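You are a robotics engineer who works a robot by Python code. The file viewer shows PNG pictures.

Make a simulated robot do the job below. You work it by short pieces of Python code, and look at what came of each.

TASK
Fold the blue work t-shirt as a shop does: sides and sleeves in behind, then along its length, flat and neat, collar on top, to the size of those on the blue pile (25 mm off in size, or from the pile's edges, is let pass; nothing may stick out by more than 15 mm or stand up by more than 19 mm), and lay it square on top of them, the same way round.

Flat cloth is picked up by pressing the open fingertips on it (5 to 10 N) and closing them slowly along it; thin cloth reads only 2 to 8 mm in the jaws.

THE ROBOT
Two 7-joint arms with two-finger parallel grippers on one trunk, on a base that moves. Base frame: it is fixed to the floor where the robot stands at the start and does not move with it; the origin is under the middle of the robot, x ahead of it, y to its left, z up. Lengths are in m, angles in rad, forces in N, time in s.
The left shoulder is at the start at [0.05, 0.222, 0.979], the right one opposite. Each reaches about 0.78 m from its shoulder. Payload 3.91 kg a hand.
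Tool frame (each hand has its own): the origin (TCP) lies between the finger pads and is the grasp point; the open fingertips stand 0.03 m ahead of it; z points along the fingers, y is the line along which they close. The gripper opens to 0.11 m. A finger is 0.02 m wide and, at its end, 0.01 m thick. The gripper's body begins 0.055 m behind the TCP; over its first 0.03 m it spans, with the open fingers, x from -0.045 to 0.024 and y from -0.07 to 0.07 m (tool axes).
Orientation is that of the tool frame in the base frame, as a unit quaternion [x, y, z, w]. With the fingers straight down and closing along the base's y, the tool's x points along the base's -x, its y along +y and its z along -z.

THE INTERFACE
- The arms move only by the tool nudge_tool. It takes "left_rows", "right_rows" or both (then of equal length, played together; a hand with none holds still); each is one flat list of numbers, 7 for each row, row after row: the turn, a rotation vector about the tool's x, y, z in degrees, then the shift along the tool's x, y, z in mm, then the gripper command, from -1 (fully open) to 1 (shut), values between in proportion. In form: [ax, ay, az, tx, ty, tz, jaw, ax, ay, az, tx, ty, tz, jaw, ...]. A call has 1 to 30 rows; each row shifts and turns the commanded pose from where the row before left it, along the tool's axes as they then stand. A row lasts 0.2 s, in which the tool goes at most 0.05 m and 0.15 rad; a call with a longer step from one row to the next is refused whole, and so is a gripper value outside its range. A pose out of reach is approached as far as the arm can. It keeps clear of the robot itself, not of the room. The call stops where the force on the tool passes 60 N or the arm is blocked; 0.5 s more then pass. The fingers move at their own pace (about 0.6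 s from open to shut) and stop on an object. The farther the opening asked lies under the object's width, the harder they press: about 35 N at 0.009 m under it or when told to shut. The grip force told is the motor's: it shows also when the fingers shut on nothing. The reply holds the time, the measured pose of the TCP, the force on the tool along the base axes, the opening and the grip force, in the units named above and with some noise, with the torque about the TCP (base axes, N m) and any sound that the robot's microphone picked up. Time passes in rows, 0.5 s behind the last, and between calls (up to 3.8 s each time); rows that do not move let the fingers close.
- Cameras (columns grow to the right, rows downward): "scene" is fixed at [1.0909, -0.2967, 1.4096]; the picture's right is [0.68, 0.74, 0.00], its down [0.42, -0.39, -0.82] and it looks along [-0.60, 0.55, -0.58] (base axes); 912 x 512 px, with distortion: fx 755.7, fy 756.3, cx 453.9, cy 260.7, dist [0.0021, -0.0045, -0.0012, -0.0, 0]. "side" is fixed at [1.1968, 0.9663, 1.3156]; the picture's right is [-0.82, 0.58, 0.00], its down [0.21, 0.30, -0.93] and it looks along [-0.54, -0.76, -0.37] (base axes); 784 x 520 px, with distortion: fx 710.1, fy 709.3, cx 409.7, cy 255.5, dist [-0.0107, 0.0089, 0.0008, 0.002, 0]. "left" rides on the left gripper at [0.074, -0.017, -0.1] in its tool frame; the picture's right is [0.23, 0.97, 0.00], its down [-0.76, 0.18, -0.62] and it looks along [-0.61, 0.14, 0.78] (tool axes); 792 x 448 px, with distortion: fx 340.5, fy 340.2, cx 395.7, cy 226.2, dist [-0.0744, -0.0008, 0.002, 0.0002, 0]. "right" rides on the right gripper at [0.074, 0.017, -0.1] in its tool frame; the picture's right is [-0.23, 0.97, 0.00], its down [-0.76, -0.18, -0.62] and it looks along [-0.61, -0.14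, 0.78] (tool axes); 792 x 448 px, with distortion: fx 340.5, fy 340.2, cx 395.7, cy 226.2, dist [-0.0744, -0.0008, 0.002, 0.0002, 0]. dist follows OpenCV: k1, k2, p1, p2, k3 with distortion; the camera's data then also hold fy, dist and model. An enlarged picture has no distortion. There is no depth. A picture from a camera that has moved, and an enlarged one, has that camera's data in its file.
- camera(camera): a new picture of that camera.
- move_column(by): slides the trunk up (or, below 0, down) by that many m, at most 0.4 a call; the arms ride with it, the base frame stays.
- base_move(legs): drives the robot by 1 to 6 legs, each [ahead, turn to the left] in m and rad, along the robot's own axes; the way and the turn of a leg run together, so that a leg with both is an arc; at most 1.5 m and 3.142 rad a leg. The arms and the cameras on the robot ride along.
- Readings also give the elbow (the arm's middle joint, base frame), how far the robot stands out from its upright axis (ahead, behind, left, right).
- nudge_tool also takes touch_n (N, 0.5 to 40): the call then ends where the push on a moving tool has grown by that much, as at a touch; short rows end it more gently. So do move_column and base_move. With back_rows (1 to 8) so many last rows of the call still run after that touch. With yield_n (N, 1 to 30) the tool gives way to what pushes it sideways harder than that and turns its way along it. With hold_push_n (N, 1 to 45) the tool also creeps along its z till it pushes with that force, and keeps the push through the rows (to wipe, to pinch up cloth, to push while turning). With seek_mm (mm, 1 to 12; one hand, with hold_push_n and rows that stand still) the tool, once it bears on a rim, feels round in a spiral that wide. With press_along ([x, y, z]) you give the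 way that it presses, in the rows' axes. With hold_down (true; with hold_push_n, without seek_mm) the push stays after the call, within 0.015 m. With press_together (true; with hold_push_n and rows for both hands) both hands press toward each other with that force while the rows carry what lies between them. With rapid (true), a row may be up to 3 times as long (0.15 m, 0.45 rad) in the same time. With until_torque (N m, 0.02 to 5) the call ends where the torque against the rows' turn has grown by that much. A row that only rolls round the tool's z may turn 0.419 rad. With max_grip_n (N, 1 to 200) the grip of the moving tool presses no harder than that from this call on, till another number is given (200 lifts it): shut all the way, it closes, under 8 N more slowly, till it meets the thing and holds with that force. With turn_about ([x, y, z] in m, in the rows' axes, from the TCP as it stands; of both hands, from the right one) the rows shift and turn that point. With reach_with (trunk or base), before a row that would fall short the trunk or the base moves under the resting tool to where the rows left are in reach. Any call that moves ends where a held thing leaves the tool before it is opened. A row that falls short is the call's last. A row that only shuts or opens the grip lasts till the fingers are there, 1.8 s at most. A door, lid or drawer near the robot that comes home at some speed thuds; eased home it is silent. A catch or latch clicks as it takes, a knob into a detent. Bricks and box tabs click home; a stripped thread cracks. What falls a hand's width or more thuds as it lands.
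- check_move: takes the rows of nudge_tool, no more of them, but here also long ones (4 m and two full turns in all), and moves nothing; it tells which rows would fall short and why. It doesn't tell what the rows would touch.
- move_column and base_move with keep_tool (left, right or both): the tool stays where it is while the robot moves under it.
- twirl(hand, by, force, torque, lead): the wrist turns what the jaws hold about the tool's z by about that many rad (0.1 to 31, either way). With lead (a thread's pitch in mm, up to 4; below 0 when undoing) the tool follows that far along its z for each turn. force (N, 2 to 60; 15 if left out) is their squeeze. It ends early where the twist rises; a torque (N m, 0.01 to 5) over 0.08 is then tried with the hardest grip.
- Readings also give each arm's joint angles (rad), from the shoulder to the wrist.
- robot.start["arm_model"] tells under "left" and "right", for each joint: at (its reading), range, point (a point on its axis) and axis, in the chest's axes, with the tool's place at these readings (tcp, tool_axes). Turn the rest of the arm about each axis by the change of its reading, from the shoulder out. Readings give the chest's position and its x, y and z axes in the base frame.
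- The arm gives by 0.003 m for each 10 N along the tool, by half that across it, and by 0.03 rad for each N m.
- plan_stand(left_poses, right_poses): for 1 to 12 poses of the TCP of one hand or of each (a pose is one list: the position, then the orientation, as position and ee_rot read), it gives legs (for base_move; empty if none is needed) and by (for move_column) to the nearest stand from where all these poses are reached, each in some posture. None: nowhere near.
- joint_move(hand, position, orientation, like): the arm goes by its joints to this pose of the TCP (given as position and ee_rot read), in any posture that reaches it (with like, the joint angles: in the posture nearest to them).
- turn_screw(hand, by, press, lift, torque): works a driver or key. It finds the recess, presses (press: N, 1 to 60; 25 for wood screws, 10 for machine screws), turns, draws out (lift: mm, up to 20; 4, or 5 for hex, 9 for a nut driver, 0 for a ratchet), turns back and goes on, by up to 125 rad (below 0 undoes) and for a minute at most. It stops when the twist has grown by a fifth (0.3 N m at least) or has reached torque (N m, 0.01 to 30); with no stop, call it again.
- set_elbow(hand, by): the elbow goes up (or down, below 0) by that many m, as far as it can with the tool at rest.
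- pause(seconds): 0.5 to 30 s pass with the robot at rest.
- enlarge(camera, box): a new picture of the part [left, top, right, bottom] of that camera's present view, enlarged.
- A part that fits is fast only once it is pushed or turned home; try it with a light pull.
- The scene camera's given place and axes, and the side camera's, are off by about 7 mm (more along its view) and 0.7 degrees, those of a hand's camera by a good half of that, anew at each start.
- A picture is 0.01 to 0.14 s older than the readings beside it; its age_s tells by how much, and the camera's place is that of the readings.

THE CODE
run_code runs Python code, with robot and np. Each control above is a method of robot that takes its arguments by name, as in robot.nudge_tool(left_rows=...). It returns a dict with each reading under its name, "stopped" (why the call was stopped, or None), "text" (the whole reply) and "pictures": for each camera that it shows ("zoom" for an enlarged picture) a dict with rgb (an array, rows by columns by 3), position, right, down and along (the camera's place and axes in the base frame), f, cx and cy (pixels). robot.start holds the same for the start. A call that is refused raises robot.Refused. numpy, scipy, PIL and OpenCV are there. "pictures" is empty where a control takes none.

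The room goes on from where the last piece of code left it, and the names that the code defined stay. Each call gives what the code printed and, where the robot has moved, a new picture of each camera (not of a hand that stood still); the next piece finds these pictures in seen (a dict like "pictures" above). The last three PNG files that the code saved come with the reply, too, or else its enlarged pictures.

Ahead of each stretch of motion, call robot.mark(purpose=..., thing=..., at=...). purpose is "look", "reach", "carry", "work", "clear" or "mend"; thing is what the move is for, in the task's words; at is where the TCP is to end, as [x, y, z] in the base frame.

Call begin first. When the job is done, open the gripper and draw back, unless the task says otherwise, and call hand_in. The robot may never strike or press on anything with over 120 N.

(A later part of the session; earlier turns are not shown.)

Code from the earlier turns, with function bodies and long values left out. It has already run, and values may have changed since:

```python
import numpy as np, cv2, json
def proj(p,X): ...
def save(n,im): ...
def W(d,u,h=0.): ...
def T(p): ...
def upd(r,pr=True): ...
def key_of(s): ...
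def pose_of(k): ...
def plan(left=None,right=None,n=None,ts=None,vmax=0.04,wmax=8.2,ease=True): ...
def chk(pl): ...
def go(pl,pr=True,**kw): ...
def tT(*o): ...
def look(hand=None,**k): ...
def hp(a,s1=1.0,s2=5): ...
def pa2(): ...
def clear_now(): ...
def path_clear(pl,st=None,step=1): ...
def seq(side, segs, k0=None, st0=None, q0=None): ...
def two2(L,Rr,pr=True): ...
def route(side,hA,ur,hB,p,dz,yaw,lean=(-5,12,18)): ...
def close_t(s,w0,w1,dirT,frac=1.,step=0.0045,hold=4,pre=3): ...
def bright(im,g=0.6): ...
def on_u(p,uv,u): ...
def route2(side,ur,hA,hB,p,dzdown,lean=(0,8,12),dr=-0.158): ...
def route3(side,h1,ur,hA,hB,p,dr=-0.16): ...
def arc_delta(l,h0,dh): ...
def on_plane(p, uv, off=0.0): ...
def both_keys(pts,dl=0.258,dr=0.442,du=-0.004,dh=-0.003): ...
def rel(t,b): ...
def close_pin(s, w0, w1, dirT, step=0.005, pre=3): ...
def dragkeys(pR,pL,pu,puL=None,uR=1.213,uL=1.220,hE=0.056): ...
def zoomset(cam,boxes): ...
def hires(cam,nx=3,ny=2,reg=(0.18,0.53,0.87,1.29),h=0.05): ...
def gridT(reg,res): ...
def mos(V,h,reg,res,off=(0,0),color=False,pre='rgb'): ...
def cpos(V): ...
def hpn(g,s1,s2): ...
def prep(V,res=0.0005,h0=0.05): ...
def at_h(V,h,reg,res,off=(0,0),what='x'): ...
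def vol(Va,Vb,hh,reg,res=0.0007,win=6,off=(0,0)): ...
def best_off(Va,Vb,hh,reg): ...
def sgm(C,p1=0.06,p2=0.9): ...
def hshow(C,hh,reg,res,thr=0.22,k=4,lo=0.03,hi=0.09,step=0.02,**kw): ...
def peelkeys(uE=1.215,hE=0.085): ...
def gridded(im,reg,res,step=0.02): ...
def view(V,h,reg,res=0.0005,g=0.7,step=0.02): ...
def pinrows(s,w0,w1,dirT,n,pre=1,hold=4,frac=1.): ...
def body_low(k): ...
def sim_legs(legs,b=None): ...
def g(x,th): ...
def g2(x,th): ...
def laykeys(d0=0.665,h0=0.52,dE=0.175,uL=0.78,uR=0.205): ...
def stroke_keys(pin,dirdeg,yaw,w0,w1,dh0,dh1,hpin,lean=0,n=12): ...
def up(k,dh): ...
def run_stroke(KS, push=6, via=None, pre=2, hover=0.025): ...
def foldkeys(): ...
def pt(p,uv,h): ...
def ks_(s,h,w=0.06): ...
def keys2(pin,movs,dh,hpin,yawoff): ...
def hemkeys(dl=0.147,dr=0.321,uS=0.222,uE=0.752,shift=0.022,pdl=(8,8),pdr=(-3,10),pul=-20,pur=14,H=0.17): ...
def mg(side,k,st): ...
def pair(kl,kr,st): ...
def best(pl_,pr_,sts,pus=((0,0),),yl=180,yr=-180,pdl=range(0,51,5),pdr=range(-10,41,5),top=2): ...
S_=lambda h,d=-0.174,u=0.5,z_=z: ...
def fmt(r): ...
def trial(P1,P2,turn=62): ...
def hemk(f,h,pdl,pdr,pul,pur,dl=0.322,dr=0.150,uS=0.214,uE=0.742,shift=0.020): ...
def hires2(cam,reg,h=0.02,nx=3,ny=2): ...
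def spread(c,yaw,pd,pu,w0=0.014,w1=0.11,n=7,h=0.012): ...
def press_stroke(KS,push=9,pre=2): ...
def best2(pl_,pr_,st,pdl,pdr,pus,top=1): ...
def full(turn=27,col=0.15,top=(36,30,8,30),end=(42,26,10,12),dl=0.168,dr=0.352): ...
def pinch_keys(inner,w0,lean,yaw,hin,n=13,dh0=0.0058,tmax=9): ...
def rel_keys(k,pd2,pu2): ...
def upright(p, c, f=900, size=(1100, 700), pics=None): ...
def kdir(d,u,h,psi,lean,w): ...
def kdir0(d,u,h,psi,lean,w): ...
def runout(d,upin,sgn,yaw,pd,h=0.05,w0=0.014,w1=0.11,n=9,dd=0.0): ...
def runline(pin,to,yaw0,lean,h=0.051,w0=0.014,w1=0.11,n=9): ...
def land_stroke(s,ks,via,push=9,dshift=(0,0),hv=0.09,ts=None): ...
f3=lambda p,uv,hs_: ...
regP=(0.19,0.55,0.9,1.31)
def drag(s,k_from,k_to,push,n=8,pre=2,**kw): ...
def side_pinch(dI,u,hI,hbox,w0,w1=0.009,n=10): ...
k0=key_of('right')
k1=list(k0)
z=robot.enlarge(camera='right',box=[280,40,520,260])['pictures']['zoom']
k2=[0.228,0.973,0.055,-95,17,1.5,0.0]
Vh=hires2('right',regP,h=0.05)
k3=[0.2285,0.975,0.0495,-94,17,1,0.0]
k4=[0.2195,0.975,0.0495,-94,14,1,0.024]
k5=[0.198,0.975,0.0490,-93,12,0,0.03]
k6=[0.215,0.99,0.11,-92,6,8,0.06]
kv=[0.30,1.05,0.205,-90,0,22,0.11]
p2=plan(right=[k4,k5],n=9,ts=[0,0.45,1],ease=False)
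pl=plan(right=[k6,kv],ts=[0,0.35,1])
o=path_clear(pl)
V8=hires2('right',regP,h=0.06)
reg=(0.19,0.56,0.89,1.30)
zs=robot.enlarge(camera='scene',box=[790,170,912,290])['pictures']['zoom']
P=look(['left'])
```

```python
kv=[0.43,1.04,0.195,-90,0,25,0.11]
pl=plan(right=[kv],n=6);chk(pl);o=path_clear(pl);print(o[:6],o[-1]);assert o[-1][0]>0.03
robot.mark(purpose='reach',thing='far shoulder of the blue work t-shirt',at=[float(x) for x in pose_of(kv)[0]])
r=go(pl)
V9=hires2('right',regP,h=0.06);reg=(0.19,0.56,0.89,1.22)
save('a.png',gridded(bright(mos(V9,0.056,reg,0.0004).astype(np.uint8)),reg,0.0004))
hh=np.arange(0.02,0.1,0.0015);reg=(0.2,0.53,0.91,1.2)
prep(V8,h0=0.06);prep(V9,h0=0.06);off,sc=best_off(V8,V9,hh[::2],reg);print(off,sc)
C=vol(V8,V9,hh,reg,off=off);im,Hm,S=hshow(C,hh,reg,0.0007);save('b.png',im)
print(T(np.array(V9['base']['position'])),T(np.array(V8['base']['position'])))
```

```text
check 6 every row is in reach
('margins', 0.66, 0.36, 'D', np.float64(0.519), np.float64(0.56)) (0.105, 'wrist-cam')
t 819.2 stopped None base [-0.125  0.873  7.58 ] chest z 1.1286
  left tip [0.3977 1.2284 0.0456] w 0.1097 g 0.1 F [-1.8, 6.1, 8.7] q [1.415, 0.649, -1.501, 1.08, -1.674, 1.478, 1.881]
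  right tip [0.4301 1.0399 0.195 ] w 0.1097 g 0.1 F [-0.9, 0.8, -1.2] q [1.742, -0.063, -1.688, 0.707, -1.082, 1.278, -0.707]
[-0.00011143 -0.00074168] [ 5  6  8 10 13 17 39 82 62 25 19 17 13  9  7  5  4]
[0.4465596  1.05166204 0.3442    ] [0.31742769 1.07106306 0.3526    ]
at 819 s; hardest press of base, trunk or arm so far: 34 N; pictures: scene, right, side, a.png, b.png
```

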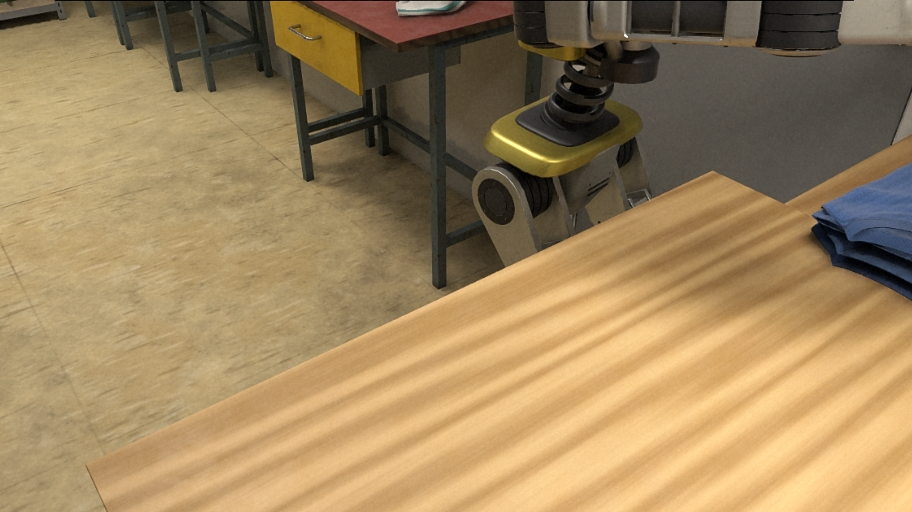

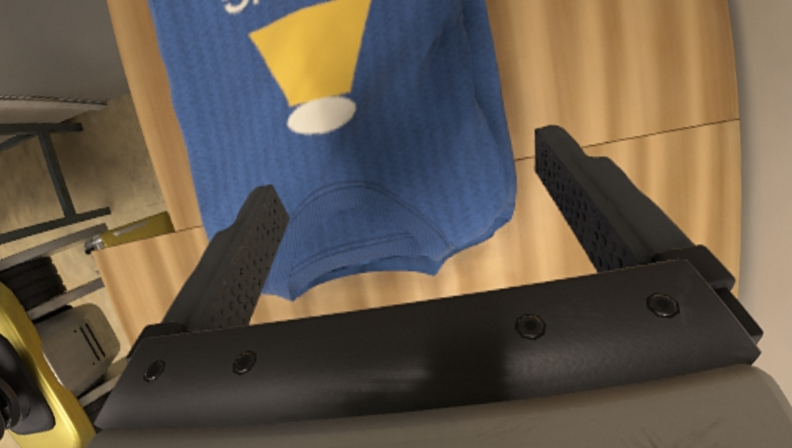

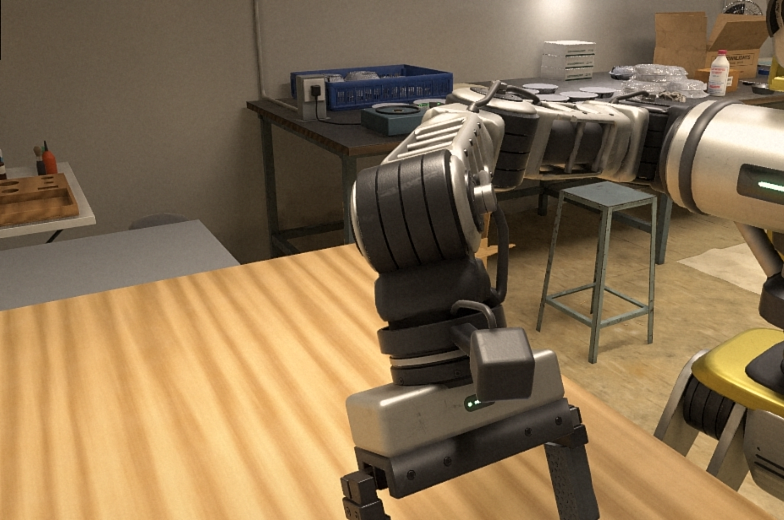

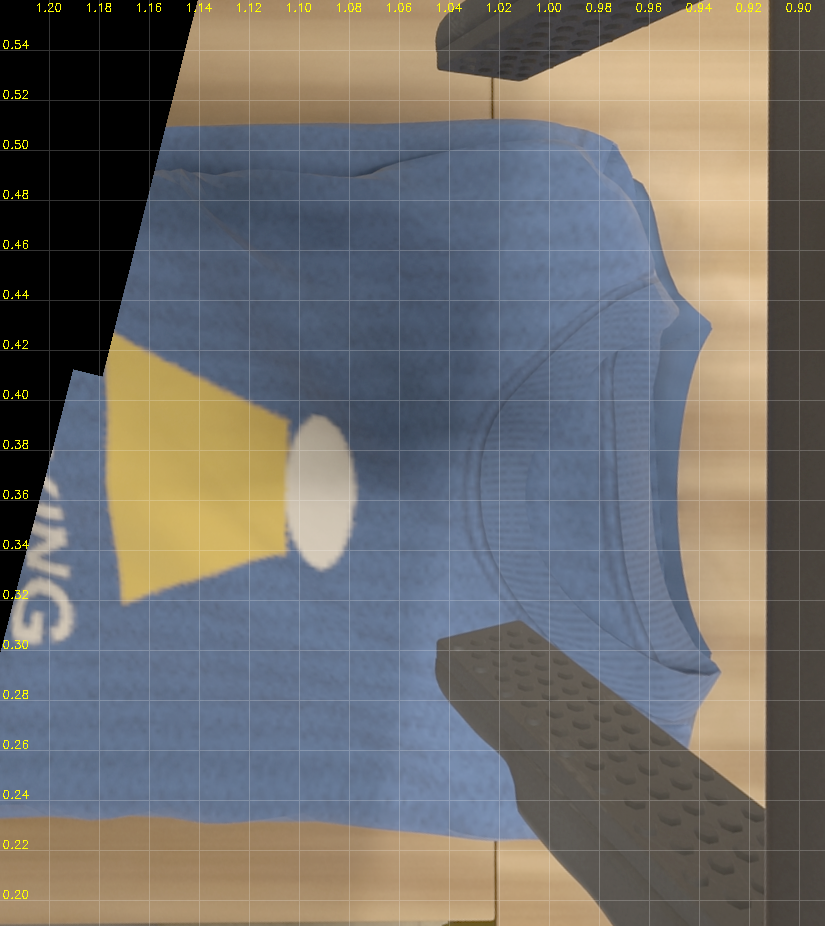

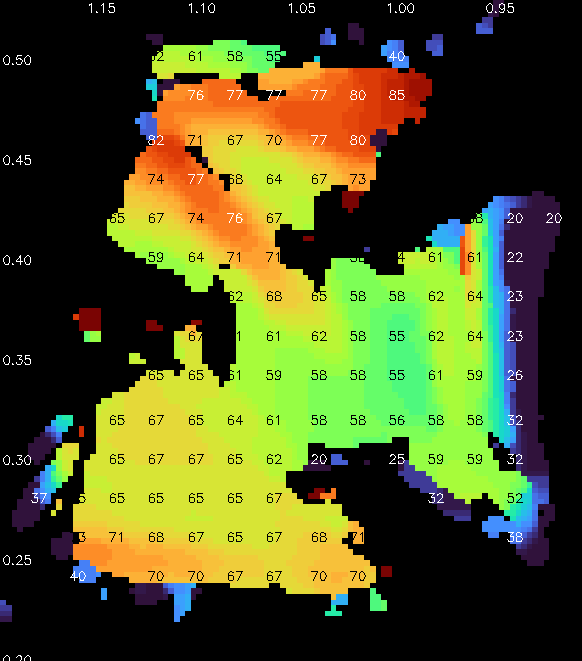

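```python
kpre=kdir(0.503,0.935,0.085,-10,55,0.024)
pl=plan(right=[kdir(0.47,0.96,0.15,45,35,0.06),kpre],ts=[0,0.5,1]);
pl=plan(right=[[0.47,0.965,0.15,-140,4,40,0.06],kpre],ts=[0,0.5,1]);chk(pl);o=path_clear(pl);print(o[:6],o[-1],body_low(kpre));assert o[-1][0]>0.03
robot.mark(purpose='mend',thing='far corner of the hem of the blue work t-shirt',at=[float(x) for x in pose_of(kpre)[0]])
r=go(pl)
P=look(['right'])
z=robot.enlarge(camera='right',box=[240,20,600,280])['pictures']['zoom']
z2=robot.enlarge(camera='right',box=[330,80,510,220])['pictures']['zoom']
Ub=upright(P['right'],(0.485,0.99,0.055),f=1200,pics=[z,z2]);save('a.png',bright(Ub['rgb']))
print(T(np.array(Ub['position'])))
```

```text
check 16 every row is in reach
('margins', 0.66, 0.55, 'D', np.float64(0.52), np.float64(0.555)) (0.129, 'wrist-cam') [0.44  0.835 0.076]
t 822.8 stopped None base [-0.125  0.873  7.58 ] chest z 1.1274
  left tip [0.3977 1.2283 0.0456] w 0.1097 g 0.1 F [-2.5, 6.2, 8.7] q [1.417, 0.651, -1.501, 1.082, -1.674, 1.482, 1.881]
  right tip [0.5046 0.9352 0.0865] w 0.0245 g 0.1 F [-2.6, 1.0, 1.5] q [1.391, 0.391, -1.649, 0.913, -0.703, 0.764, 0.347]
[0.55564529 0.80793581 0.1469    ]
at 823 s; hardest press of base, trunk or arm so far: 34 N; pictures: scene, right, side, a.png
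```

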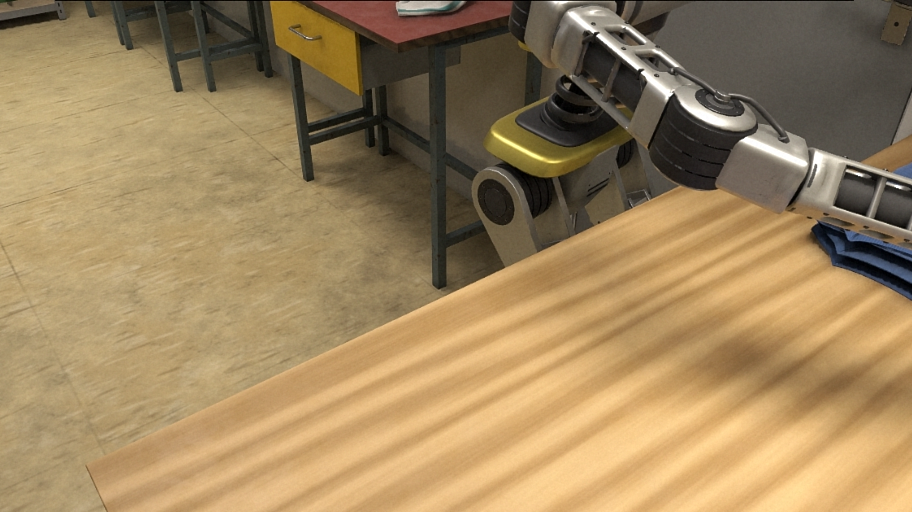

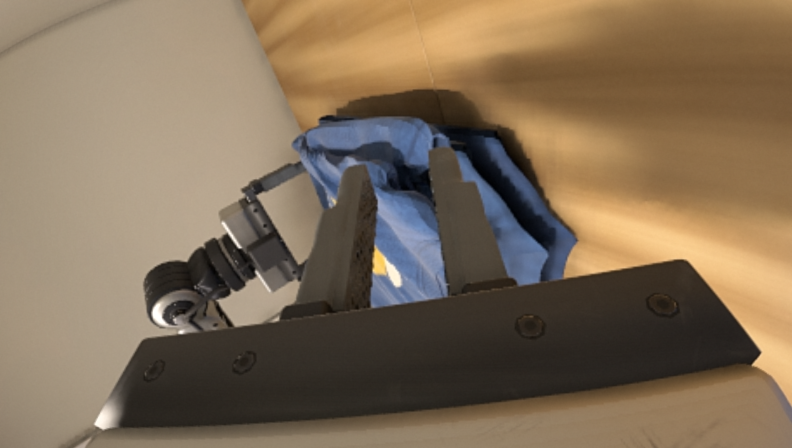

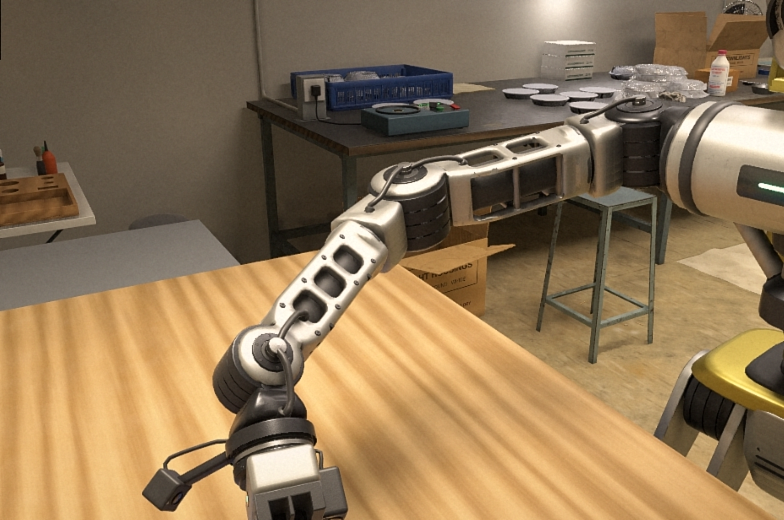

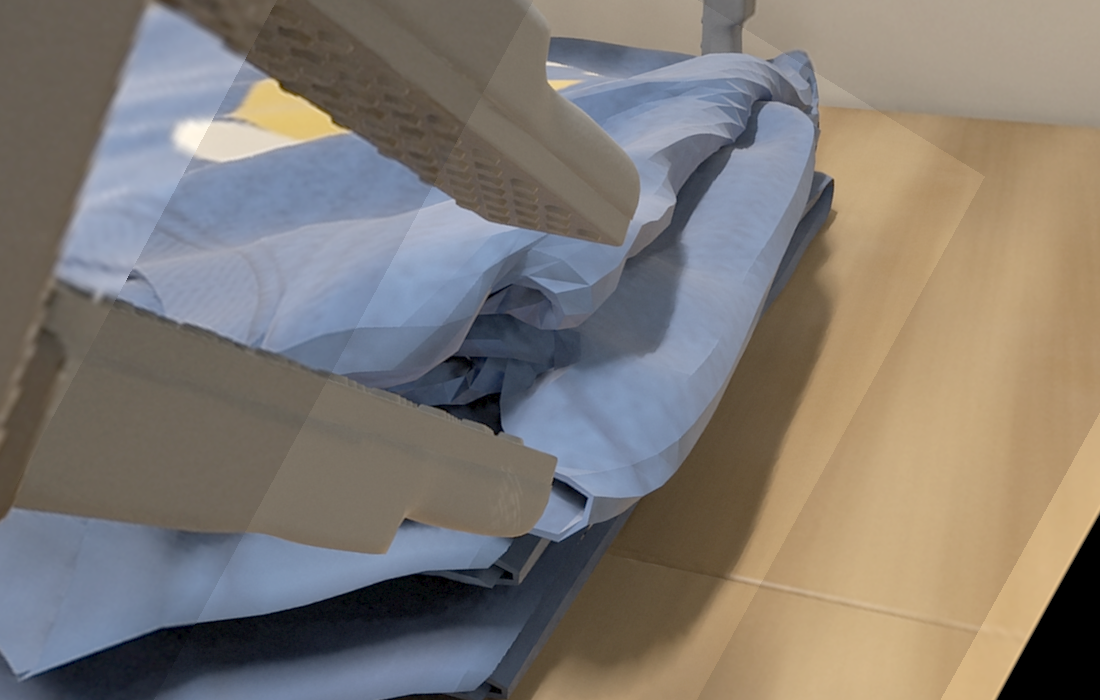

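```python
b9=V9['base']
def uv9(d,u,h=0.056): return tuple(proj(b9,W(d,u,h))[0])
for nm,uv,hs_ in [('loop outer',(592,505),(0.036,0.04,0.044,0.048,0.052)),('loop low',(558,541),(0.032,0.036,0.04,0.044)),('stitch at fold',(645,462),(0.044,0.048,0.052,0.056)),('hem top edge',(503,400),(0.05,0.055,0.06)),('collar corner',(565,325),(0.06,0.066,0.072)),('pile corner top',(518,583),(0.02,0.025,0.03)),('pile far tip',(22,677),(0.02,0.023))]:
    print(nm,f3(Ub,uv,hs_))
for d,u in [(0.503,0.973),(0.488,0.966),(0.512,1.01),(0.503,0.992)]:
    print('top ray',(d,u),f3(b9,uv9(d,u),(0.04,0.048,0.056,0.07)))
reg=(0.42,0.53,0.92,1.06)
save('a.png',gridded(bright(mos(V9,0.046,reg,0.00015).astype(np.uint8)),reg,0.00015,0.01))
```

```text
loop outer [(0.499, 0.972, 0.036), (0.501, 0.967, 0.04), (0.503, 0.961, 0.044), (0.506, 0.955, 0.048), (0.508, 0.949, 0.052)]
loop low [(0.496, 0.966, 0.032), (0.498, 0.96, 0.036), (0.5, 0.955, 0.04), (0.502, 0.949, 0.044)]
stitch at fold [(0.507, 0.976, 0.044), (0.509, 0.97, 0.048), (0.511, 0.963, 0.052), (0.513, 0.957, 0.056)]
hem top edge [(0.481, 0.978, 0.05), (0.485, 0.969, 0.055), (0.489, 0.96, 0.06)]
collar corner [(0.488, 0.991, 0.06), (0.492, 0.978, 0.066), (0.497, 0.966, 0.072)]
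pile corner top [(0.488, 0.968, 0.02), (0.49, 0.961, 0.025), (0.493, 0.955, 0.03)]
pile far tip [(0.424, 0.917, 0.02), (0.427, 0.914, 0.023)]
top ray (0.503, 0.973) [(0.506, 0.969, 0.04), (0.504, 0.971, 0.048), (0.503, 0.973, 0.056), (0.5, 0.977, 0.07)]
top ray (0.488, 0.966) [(0.49, 0.961, 0.04), (0.489, 0.964, 0.048), (0.488, 0.966, 0.056), (0.486, 0.97, 0.07)]
top ray (0.512, 1.01) [(0.516, 1.008, 0.04), (0.514, 1.009, 0.048), (0.512, 1.01, 0.056), (0.509, 1.012, 0.07)]
top ray (0.503, 0.992) [(0.506, 0.989, 0.04), (0.504, 0.99, 0.048), (0.503, 0.992, 0.056), (0.5, 0.995, 0.07)]
at 823 s; hardest press of base, trunk or arm so far: 34 N; pictures: a.png
```

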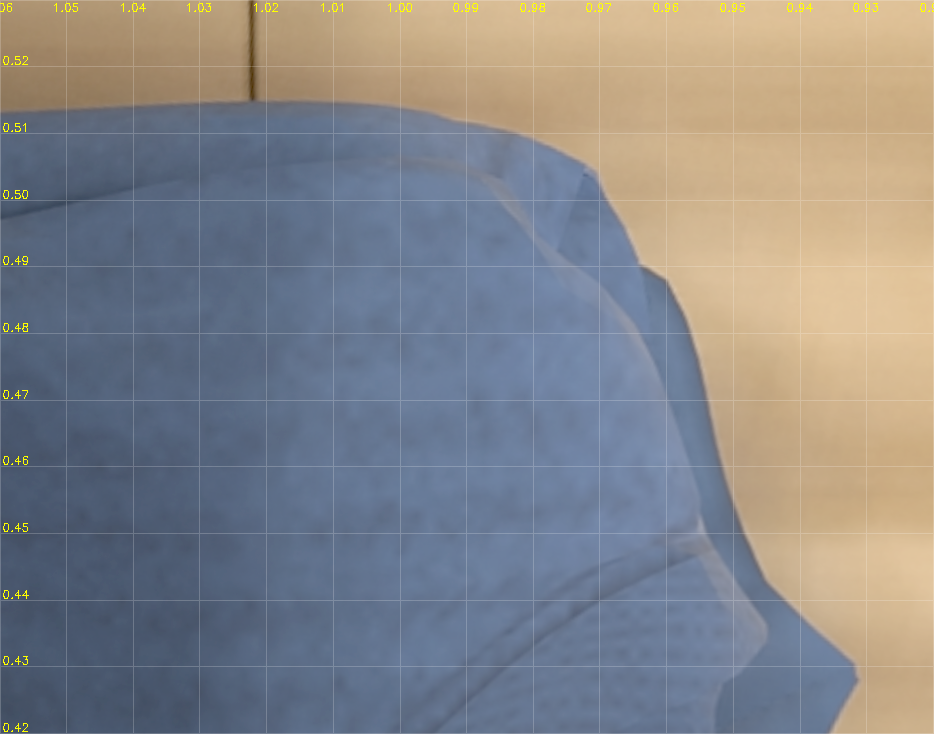

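```python
k0_=kdir(0.5035,0.950,0.055,-4,54,0.028);k1=kdir(0.5030,0.966,0.0385,-4,54,0.028);k2=kdir(0.5030,0.993,0.0400,-4,54,0.028)
pl=plan(right=[k0_,k1,k2],n=14,ts=[0,0.35,0.62,1]);chk(pl);o=path_clear(pl);print(o[:6],o[-1],body_low(k1),body_low(k2))
```

```text
check 14 every row is in reach
('margins', 0.66, 0.47, 'D', np.float64(0.519), np.float64(0.581)) (0.218, 'body-fing') [0.45  0.859 0.032] [0.45  0.886 0.033]
at 823 s; hardest press of base, trunk or arm so far: 34 N; pictures: scene, side
```

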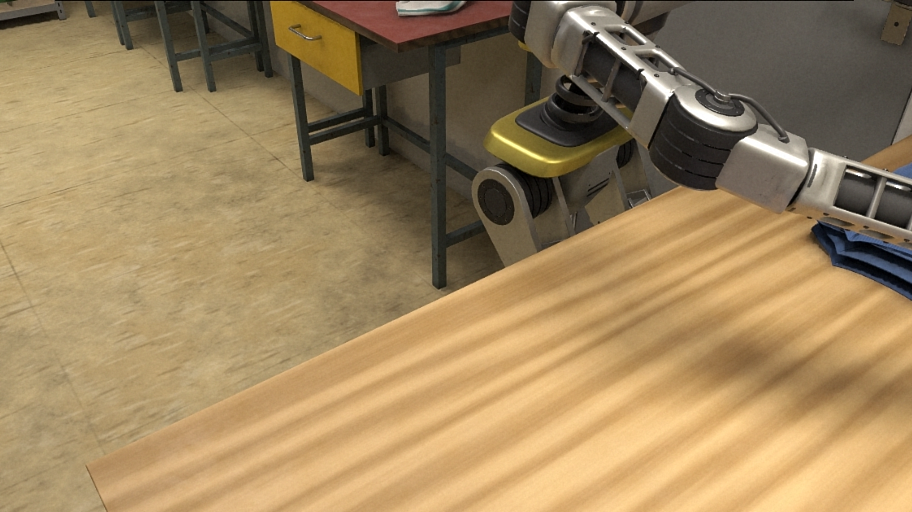

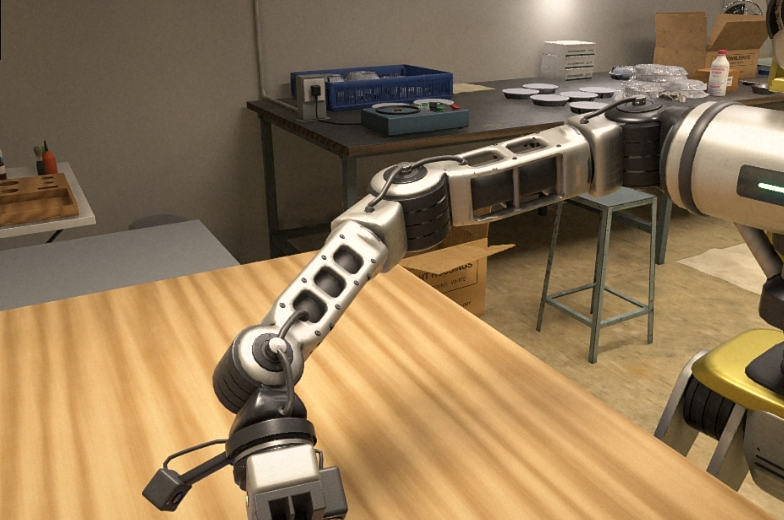

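```python
k0_=kdir(0.5035,0.950,0.056,-6,54,0.028);k1=kdir(0.5035,0.966,0.0385,-6,54,0.028);k2=kdir(0.5040,0.993,0.0400,-6,54,0.028)
pl=plan(right=[k0_],n=4);r=go(pl)
pl=plan(right=[k1],n=5);r=go(pl,touch_n=5)
P=look(['right'])
z=robot.enlarge(camera='right',box=[240,20,600,280])['pictures']['zoom']
z2=robot.enlarge(camera='right',box=[330,80,510,220])['pictures']['zoom']
U=upright(P['right'],(0.495,0.985,0.042),f=1200,pics=[z,z2]);save('a.png',bright(U['rgb']))
```

```text
t 824.0 stopped None base [-0.125  0.873  7.58 ] chest z 1.1274
  left tip [0.3977 1.2283 0.0456] w 0.1097 g 0.1 F [-2.5, 5.9, 8.1] q [1.417, 0.651, -1.501, 1.082, -1.674, 1.482, 1.881]
  right tip [0.5031 0.9496 0.0555] w 0.0276 g 0.0 F [-1.1, 0.2, 2.8] q [1.335, 0.26, -1.62, 0.691, -0.689, 0.885, 0.218]
t 825.5 stopped None base [-0.125  0.873  7.58 ] chest z 1.1274
  left tip [0.3978 1.2283 0.0456] w 0.1097 g 0.0 F [-2.6, 5.7, 8.7] q [1.417, 0.651, -1.501, 1.082, -1.674, 1.482, 1.881]
  right tip [0.5037 0.9661 0.0389] w 0.0276 g 0.2 F [-1.5, 1.1, 0.5] q [1.295, 0.175, -1.599, 0.569, -0.677, 0.899, 0.162]
at 826 s; hardest press of base, trunk or arm so far: 34 N; pictures: scene, right, side, a.png
```

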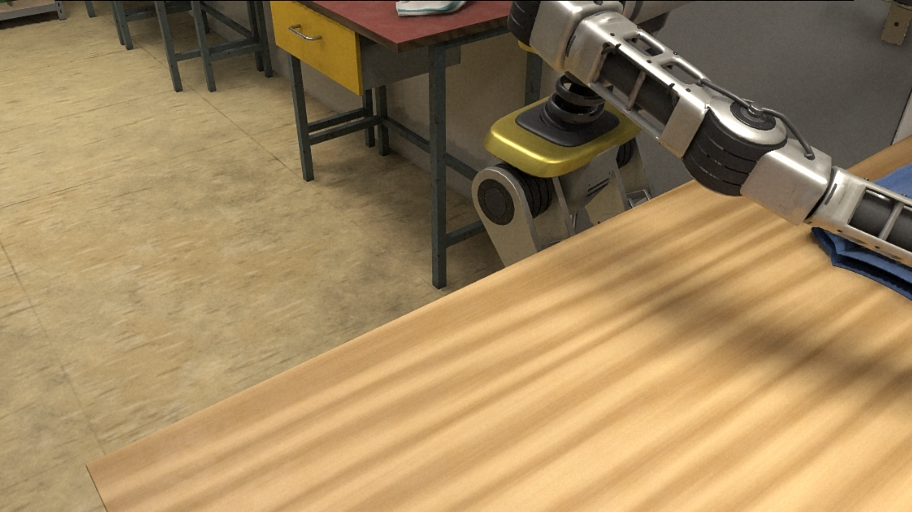

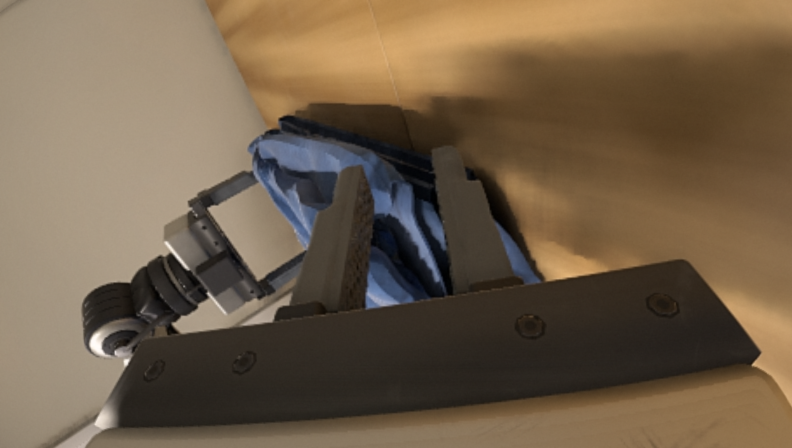

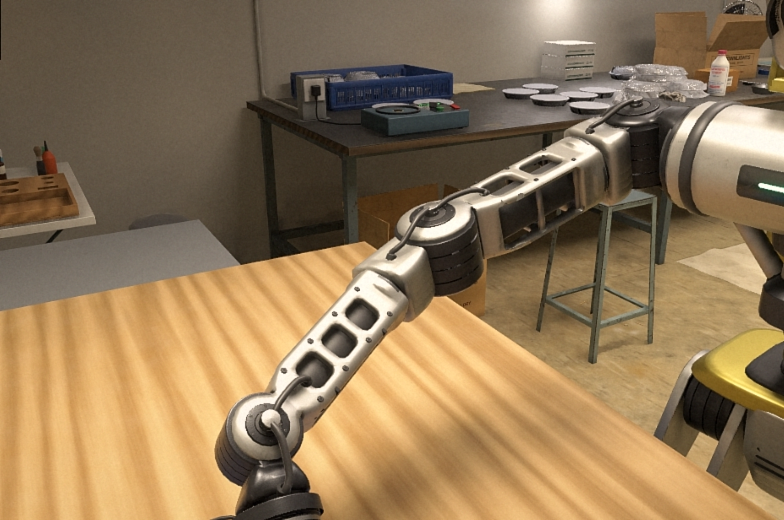

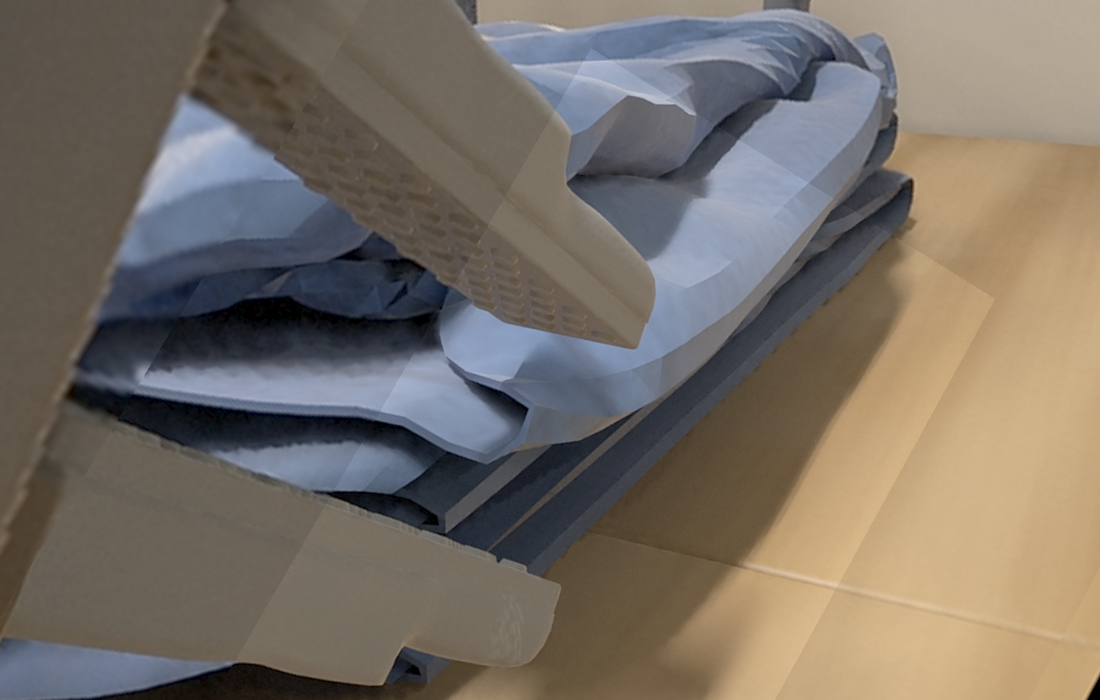

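```python
print(tT((Ub,(558,541)),(U,(487,462))),tT((Ub,(592,503)),(U,(528,410))),tT((Ub,(518,583)),(U,(446,530))))
k2=kdir(0.5030,0.994,0.0425,-6,54,0.028)
pl=plan(right=[k2],n=7);r=go(pl,touch_n=5)
P=look(['right'])
z=robot.enlarge(camera='right',box=[240,20,600,280])['pictures']['zoom']
z2=robot.enlarge(camera='right',box=[330,80,510,220])['pictures']['zoom']
U2=upright(P['right'],(0.495,0.985,0.042),f=1100,pics=[z,z2]);save('a.png',bright(U2['rgb']))
```

```text
(array([0.4975, 0.9618, 0.0351]), [0.0002, 0.0002]) (array([0.5028, 0.963 , 0.0428]), [0.0001, 0.0001]) (array([0.488 , 0.967 , 0.0206]), [0.0001, 0.0001])
t 827.4 stopped None base [-0.125  0.873  7.58 ] chest z 1.1274
  left tip [0.3988 1.227  0.0455] w 0.11 g 0.1 F [-1.7, 3.3, 9.2] q [1.417, 0.649, -1.501, 1.08, -1.672, 1.478, 1.878]
  right tip [0.5038 0.9934 0.0419] w 0.0276 g 0.3 F [-0.3, -0.8, -0.1] q [1.302, 0.079, -1.597, 0.469, -0.682, 0.906, 0.168]
at 827 s; hardest press of base, trunk or arm so far: 34 N; pictures: scene, right, side, a.png
```

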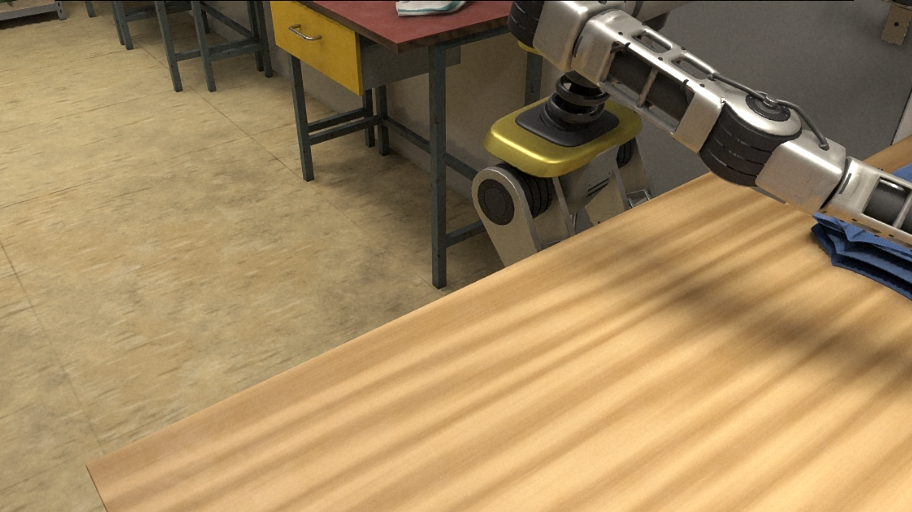

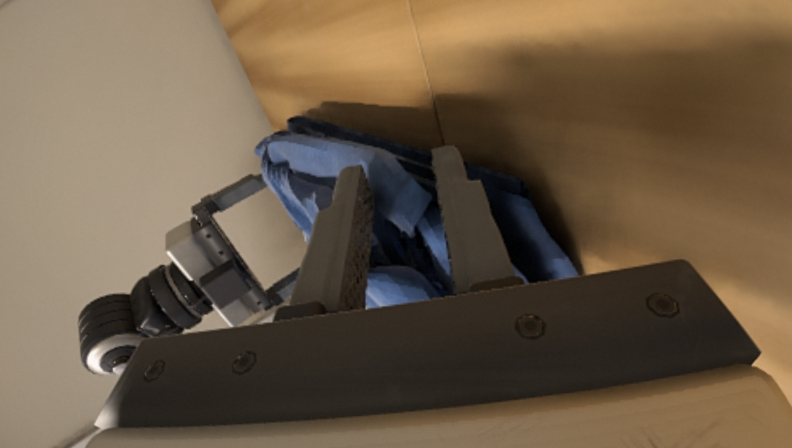

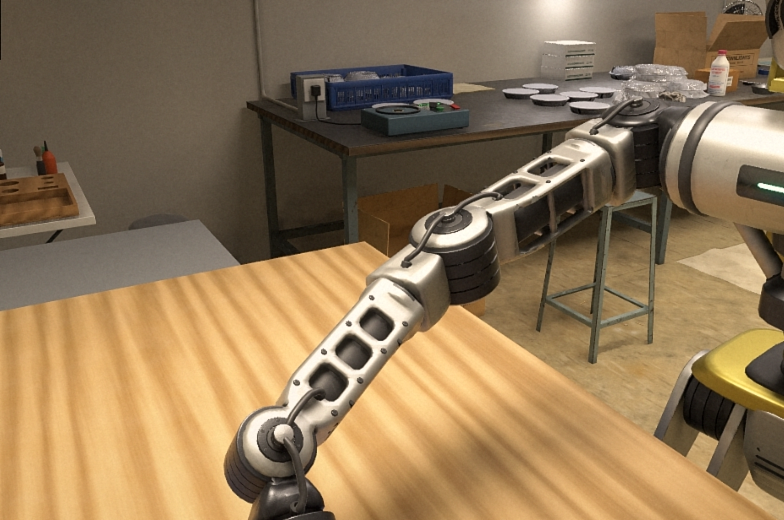

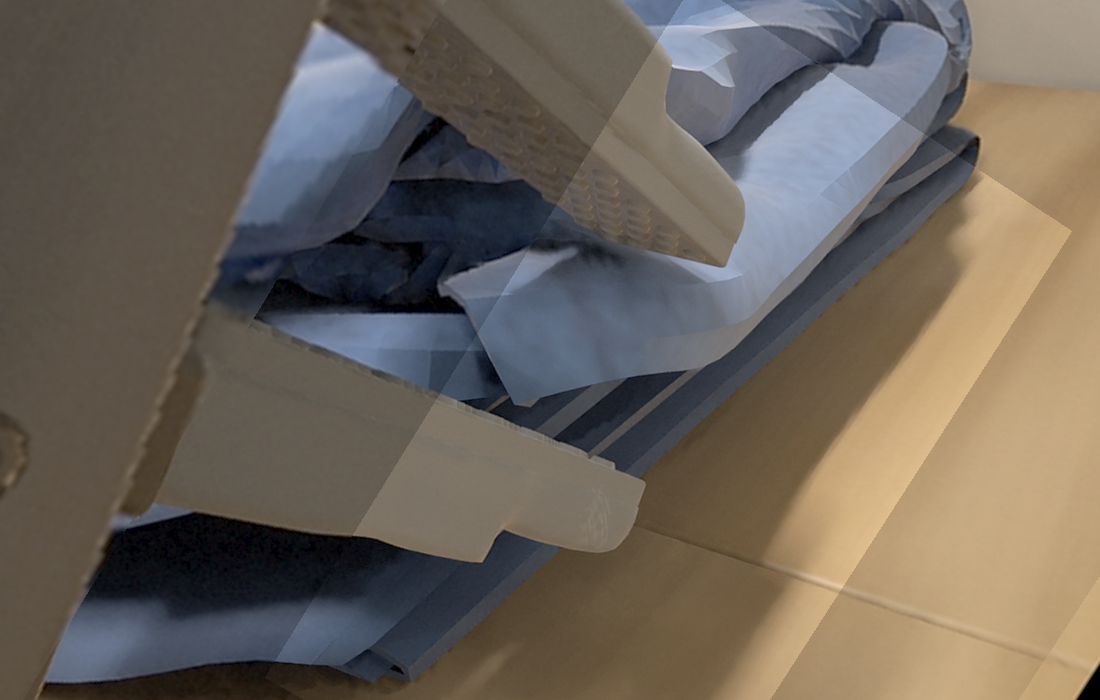

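```python
k3=kdir(0.5025,0.996,0.042,-6,54,0.0)
pl=plan(right=[k3],n=4)
pl['rows']['right']=np.vstack([pl['rows']['right'],[[0,0,0,0,0,0,1]]*2])
r=go(pl)
P=look(['right'])
z=robot.enlarge(camera='right',box=[240,20,600,280])['pictures']['zoom']
U2=upright(P['right'],(0.495,0.985,0.042),f=1000,pics=[z]);save('a.png',bright(U2['rgb']))
```

```text
t 829.9 stopped None base [-0.125  0.873  7.58 ] chest z 1.1274
  left tip [0.3988 1.2271 0.0456] w 0.11 g 0.2 F [-2.0, 2.4, 8.8] q [1.415, 0.648, -1.499, 1.079, -1.672, 1.478, 1.876]
  right tip [0.502  0.9965 0.0422] w 0.0031 g 34.9 F [-2.9, 2.6, 1.1] q [1.3, 0.087, -1.599, 0.497, -0.686, 0.885, 0.178]
at 830 s; hardest press of base, trunk or arm so far: 34 N; pictures: scene, right, side, a.png
```

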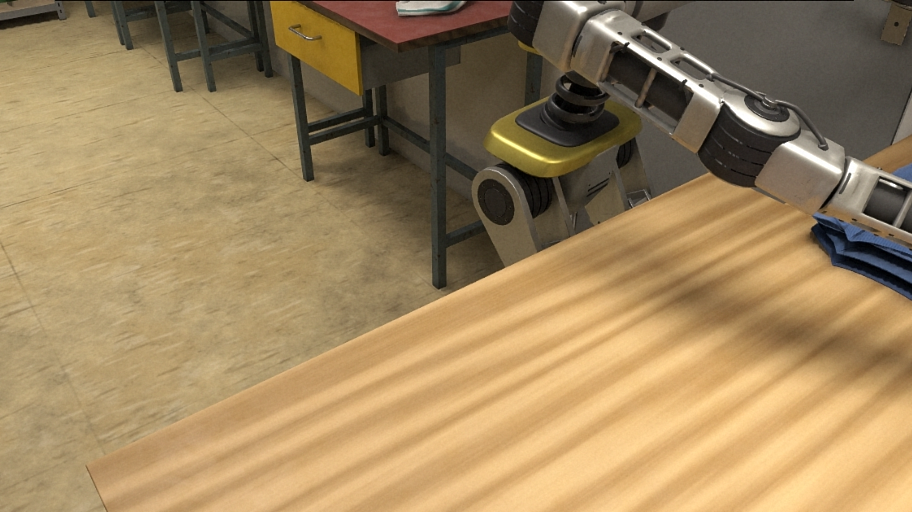

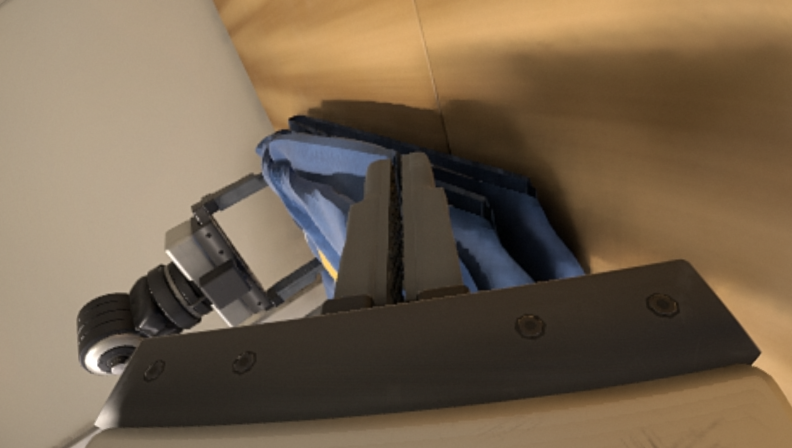

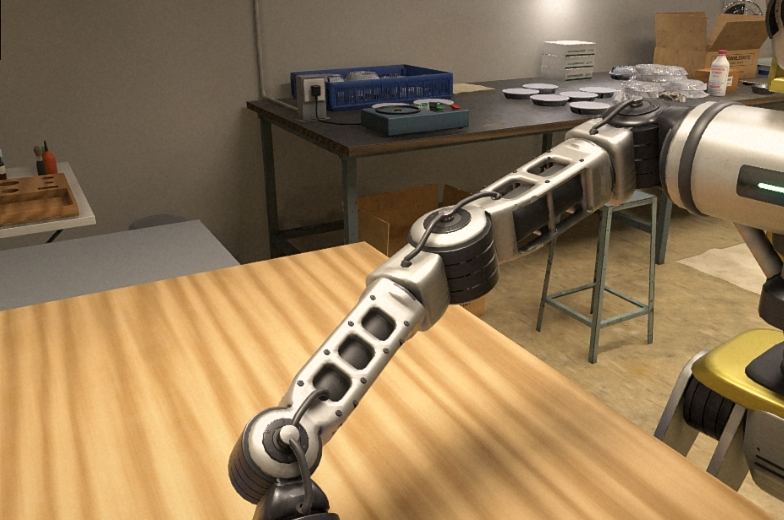

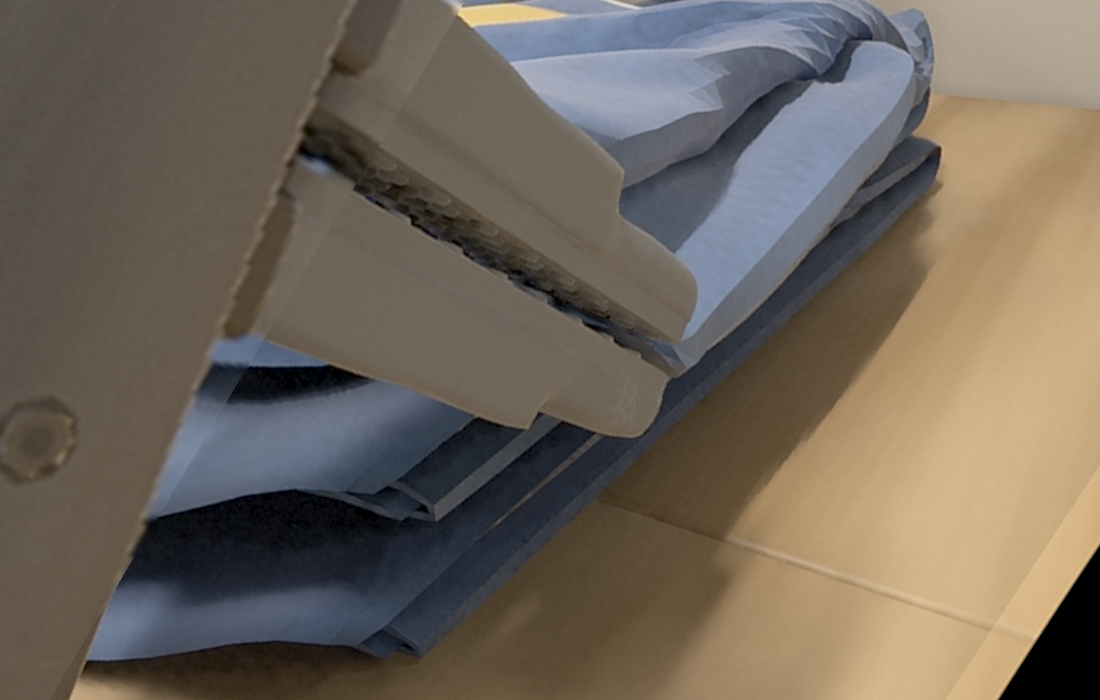

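```python
ka=kdir(0.5020,0.992,0.056,-6,55,0.0);kb=kdir(0.494,0.974,0.058,-9,57,0.0)
pl=plan(right=[ka,kb],n=9,ts=[0,0.45,1])
robot.mark(purpose='mend',thing='far corner of the hem of the blue work t-shirt',at=[float(x) for x in pose_of(kdir(0.485,0.96,0.054,-10,58,0))[0]])
r=go(pl)
r=robot.pause(seconds=0.5);upd(r)
P=look(['right','left'])
z=robot.enlarge(camera='right',box=[240,20,600,280])['pictures']['zoom']
U2=upright(P['right'],(0.48,0.985,0.05),f=1000,pics=[z]);save('a.png',bright(U2['rgb']));save('b.png',bright(P['left']['rgb']))
```

```text
t 832.1 stopped None base [-0.125  0.873  7.58 ] chest z 1.1274
  left tip [0.3989 1.2271 0.0455] w 0.11 g 0.1 F [-2.0, 1.9, 9.2] q [1.415, 0.648, -1.499, 1.079, -1.672, 1.478, 1.874]
  right tip [0.4939 0.9748 0.0578] w 0.0031 g 34.7 F [-1.7, 4.2, 0.7] q [1.314, 0.284, -1.616, 0.827, -0.703, 0.733, 0.291]
t 832.6 stopped None base [-0.125  0.873  7.58 ] chest z 1.1274
  left tip [0.3989 1.227  0.0455] w 0.11 g 0.1 F [-1.8, 2.2, 8.9] q [1.415, 0.648, -1.499, 1.079, -1.672, 1.478, 1.874]
  right tip [0.4941 0.9749 0.058 ] w 0.0031 g 34.9 F [-1.8, 4.2, 0.8] q [1.316, 0.284, -1.614, 0.826, -0.703, 0.733, 0.291]
at 833 s; hardest press of base, trunk or arm so far: 34 N; pictures: scene, right, side, a.png, b.png
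```

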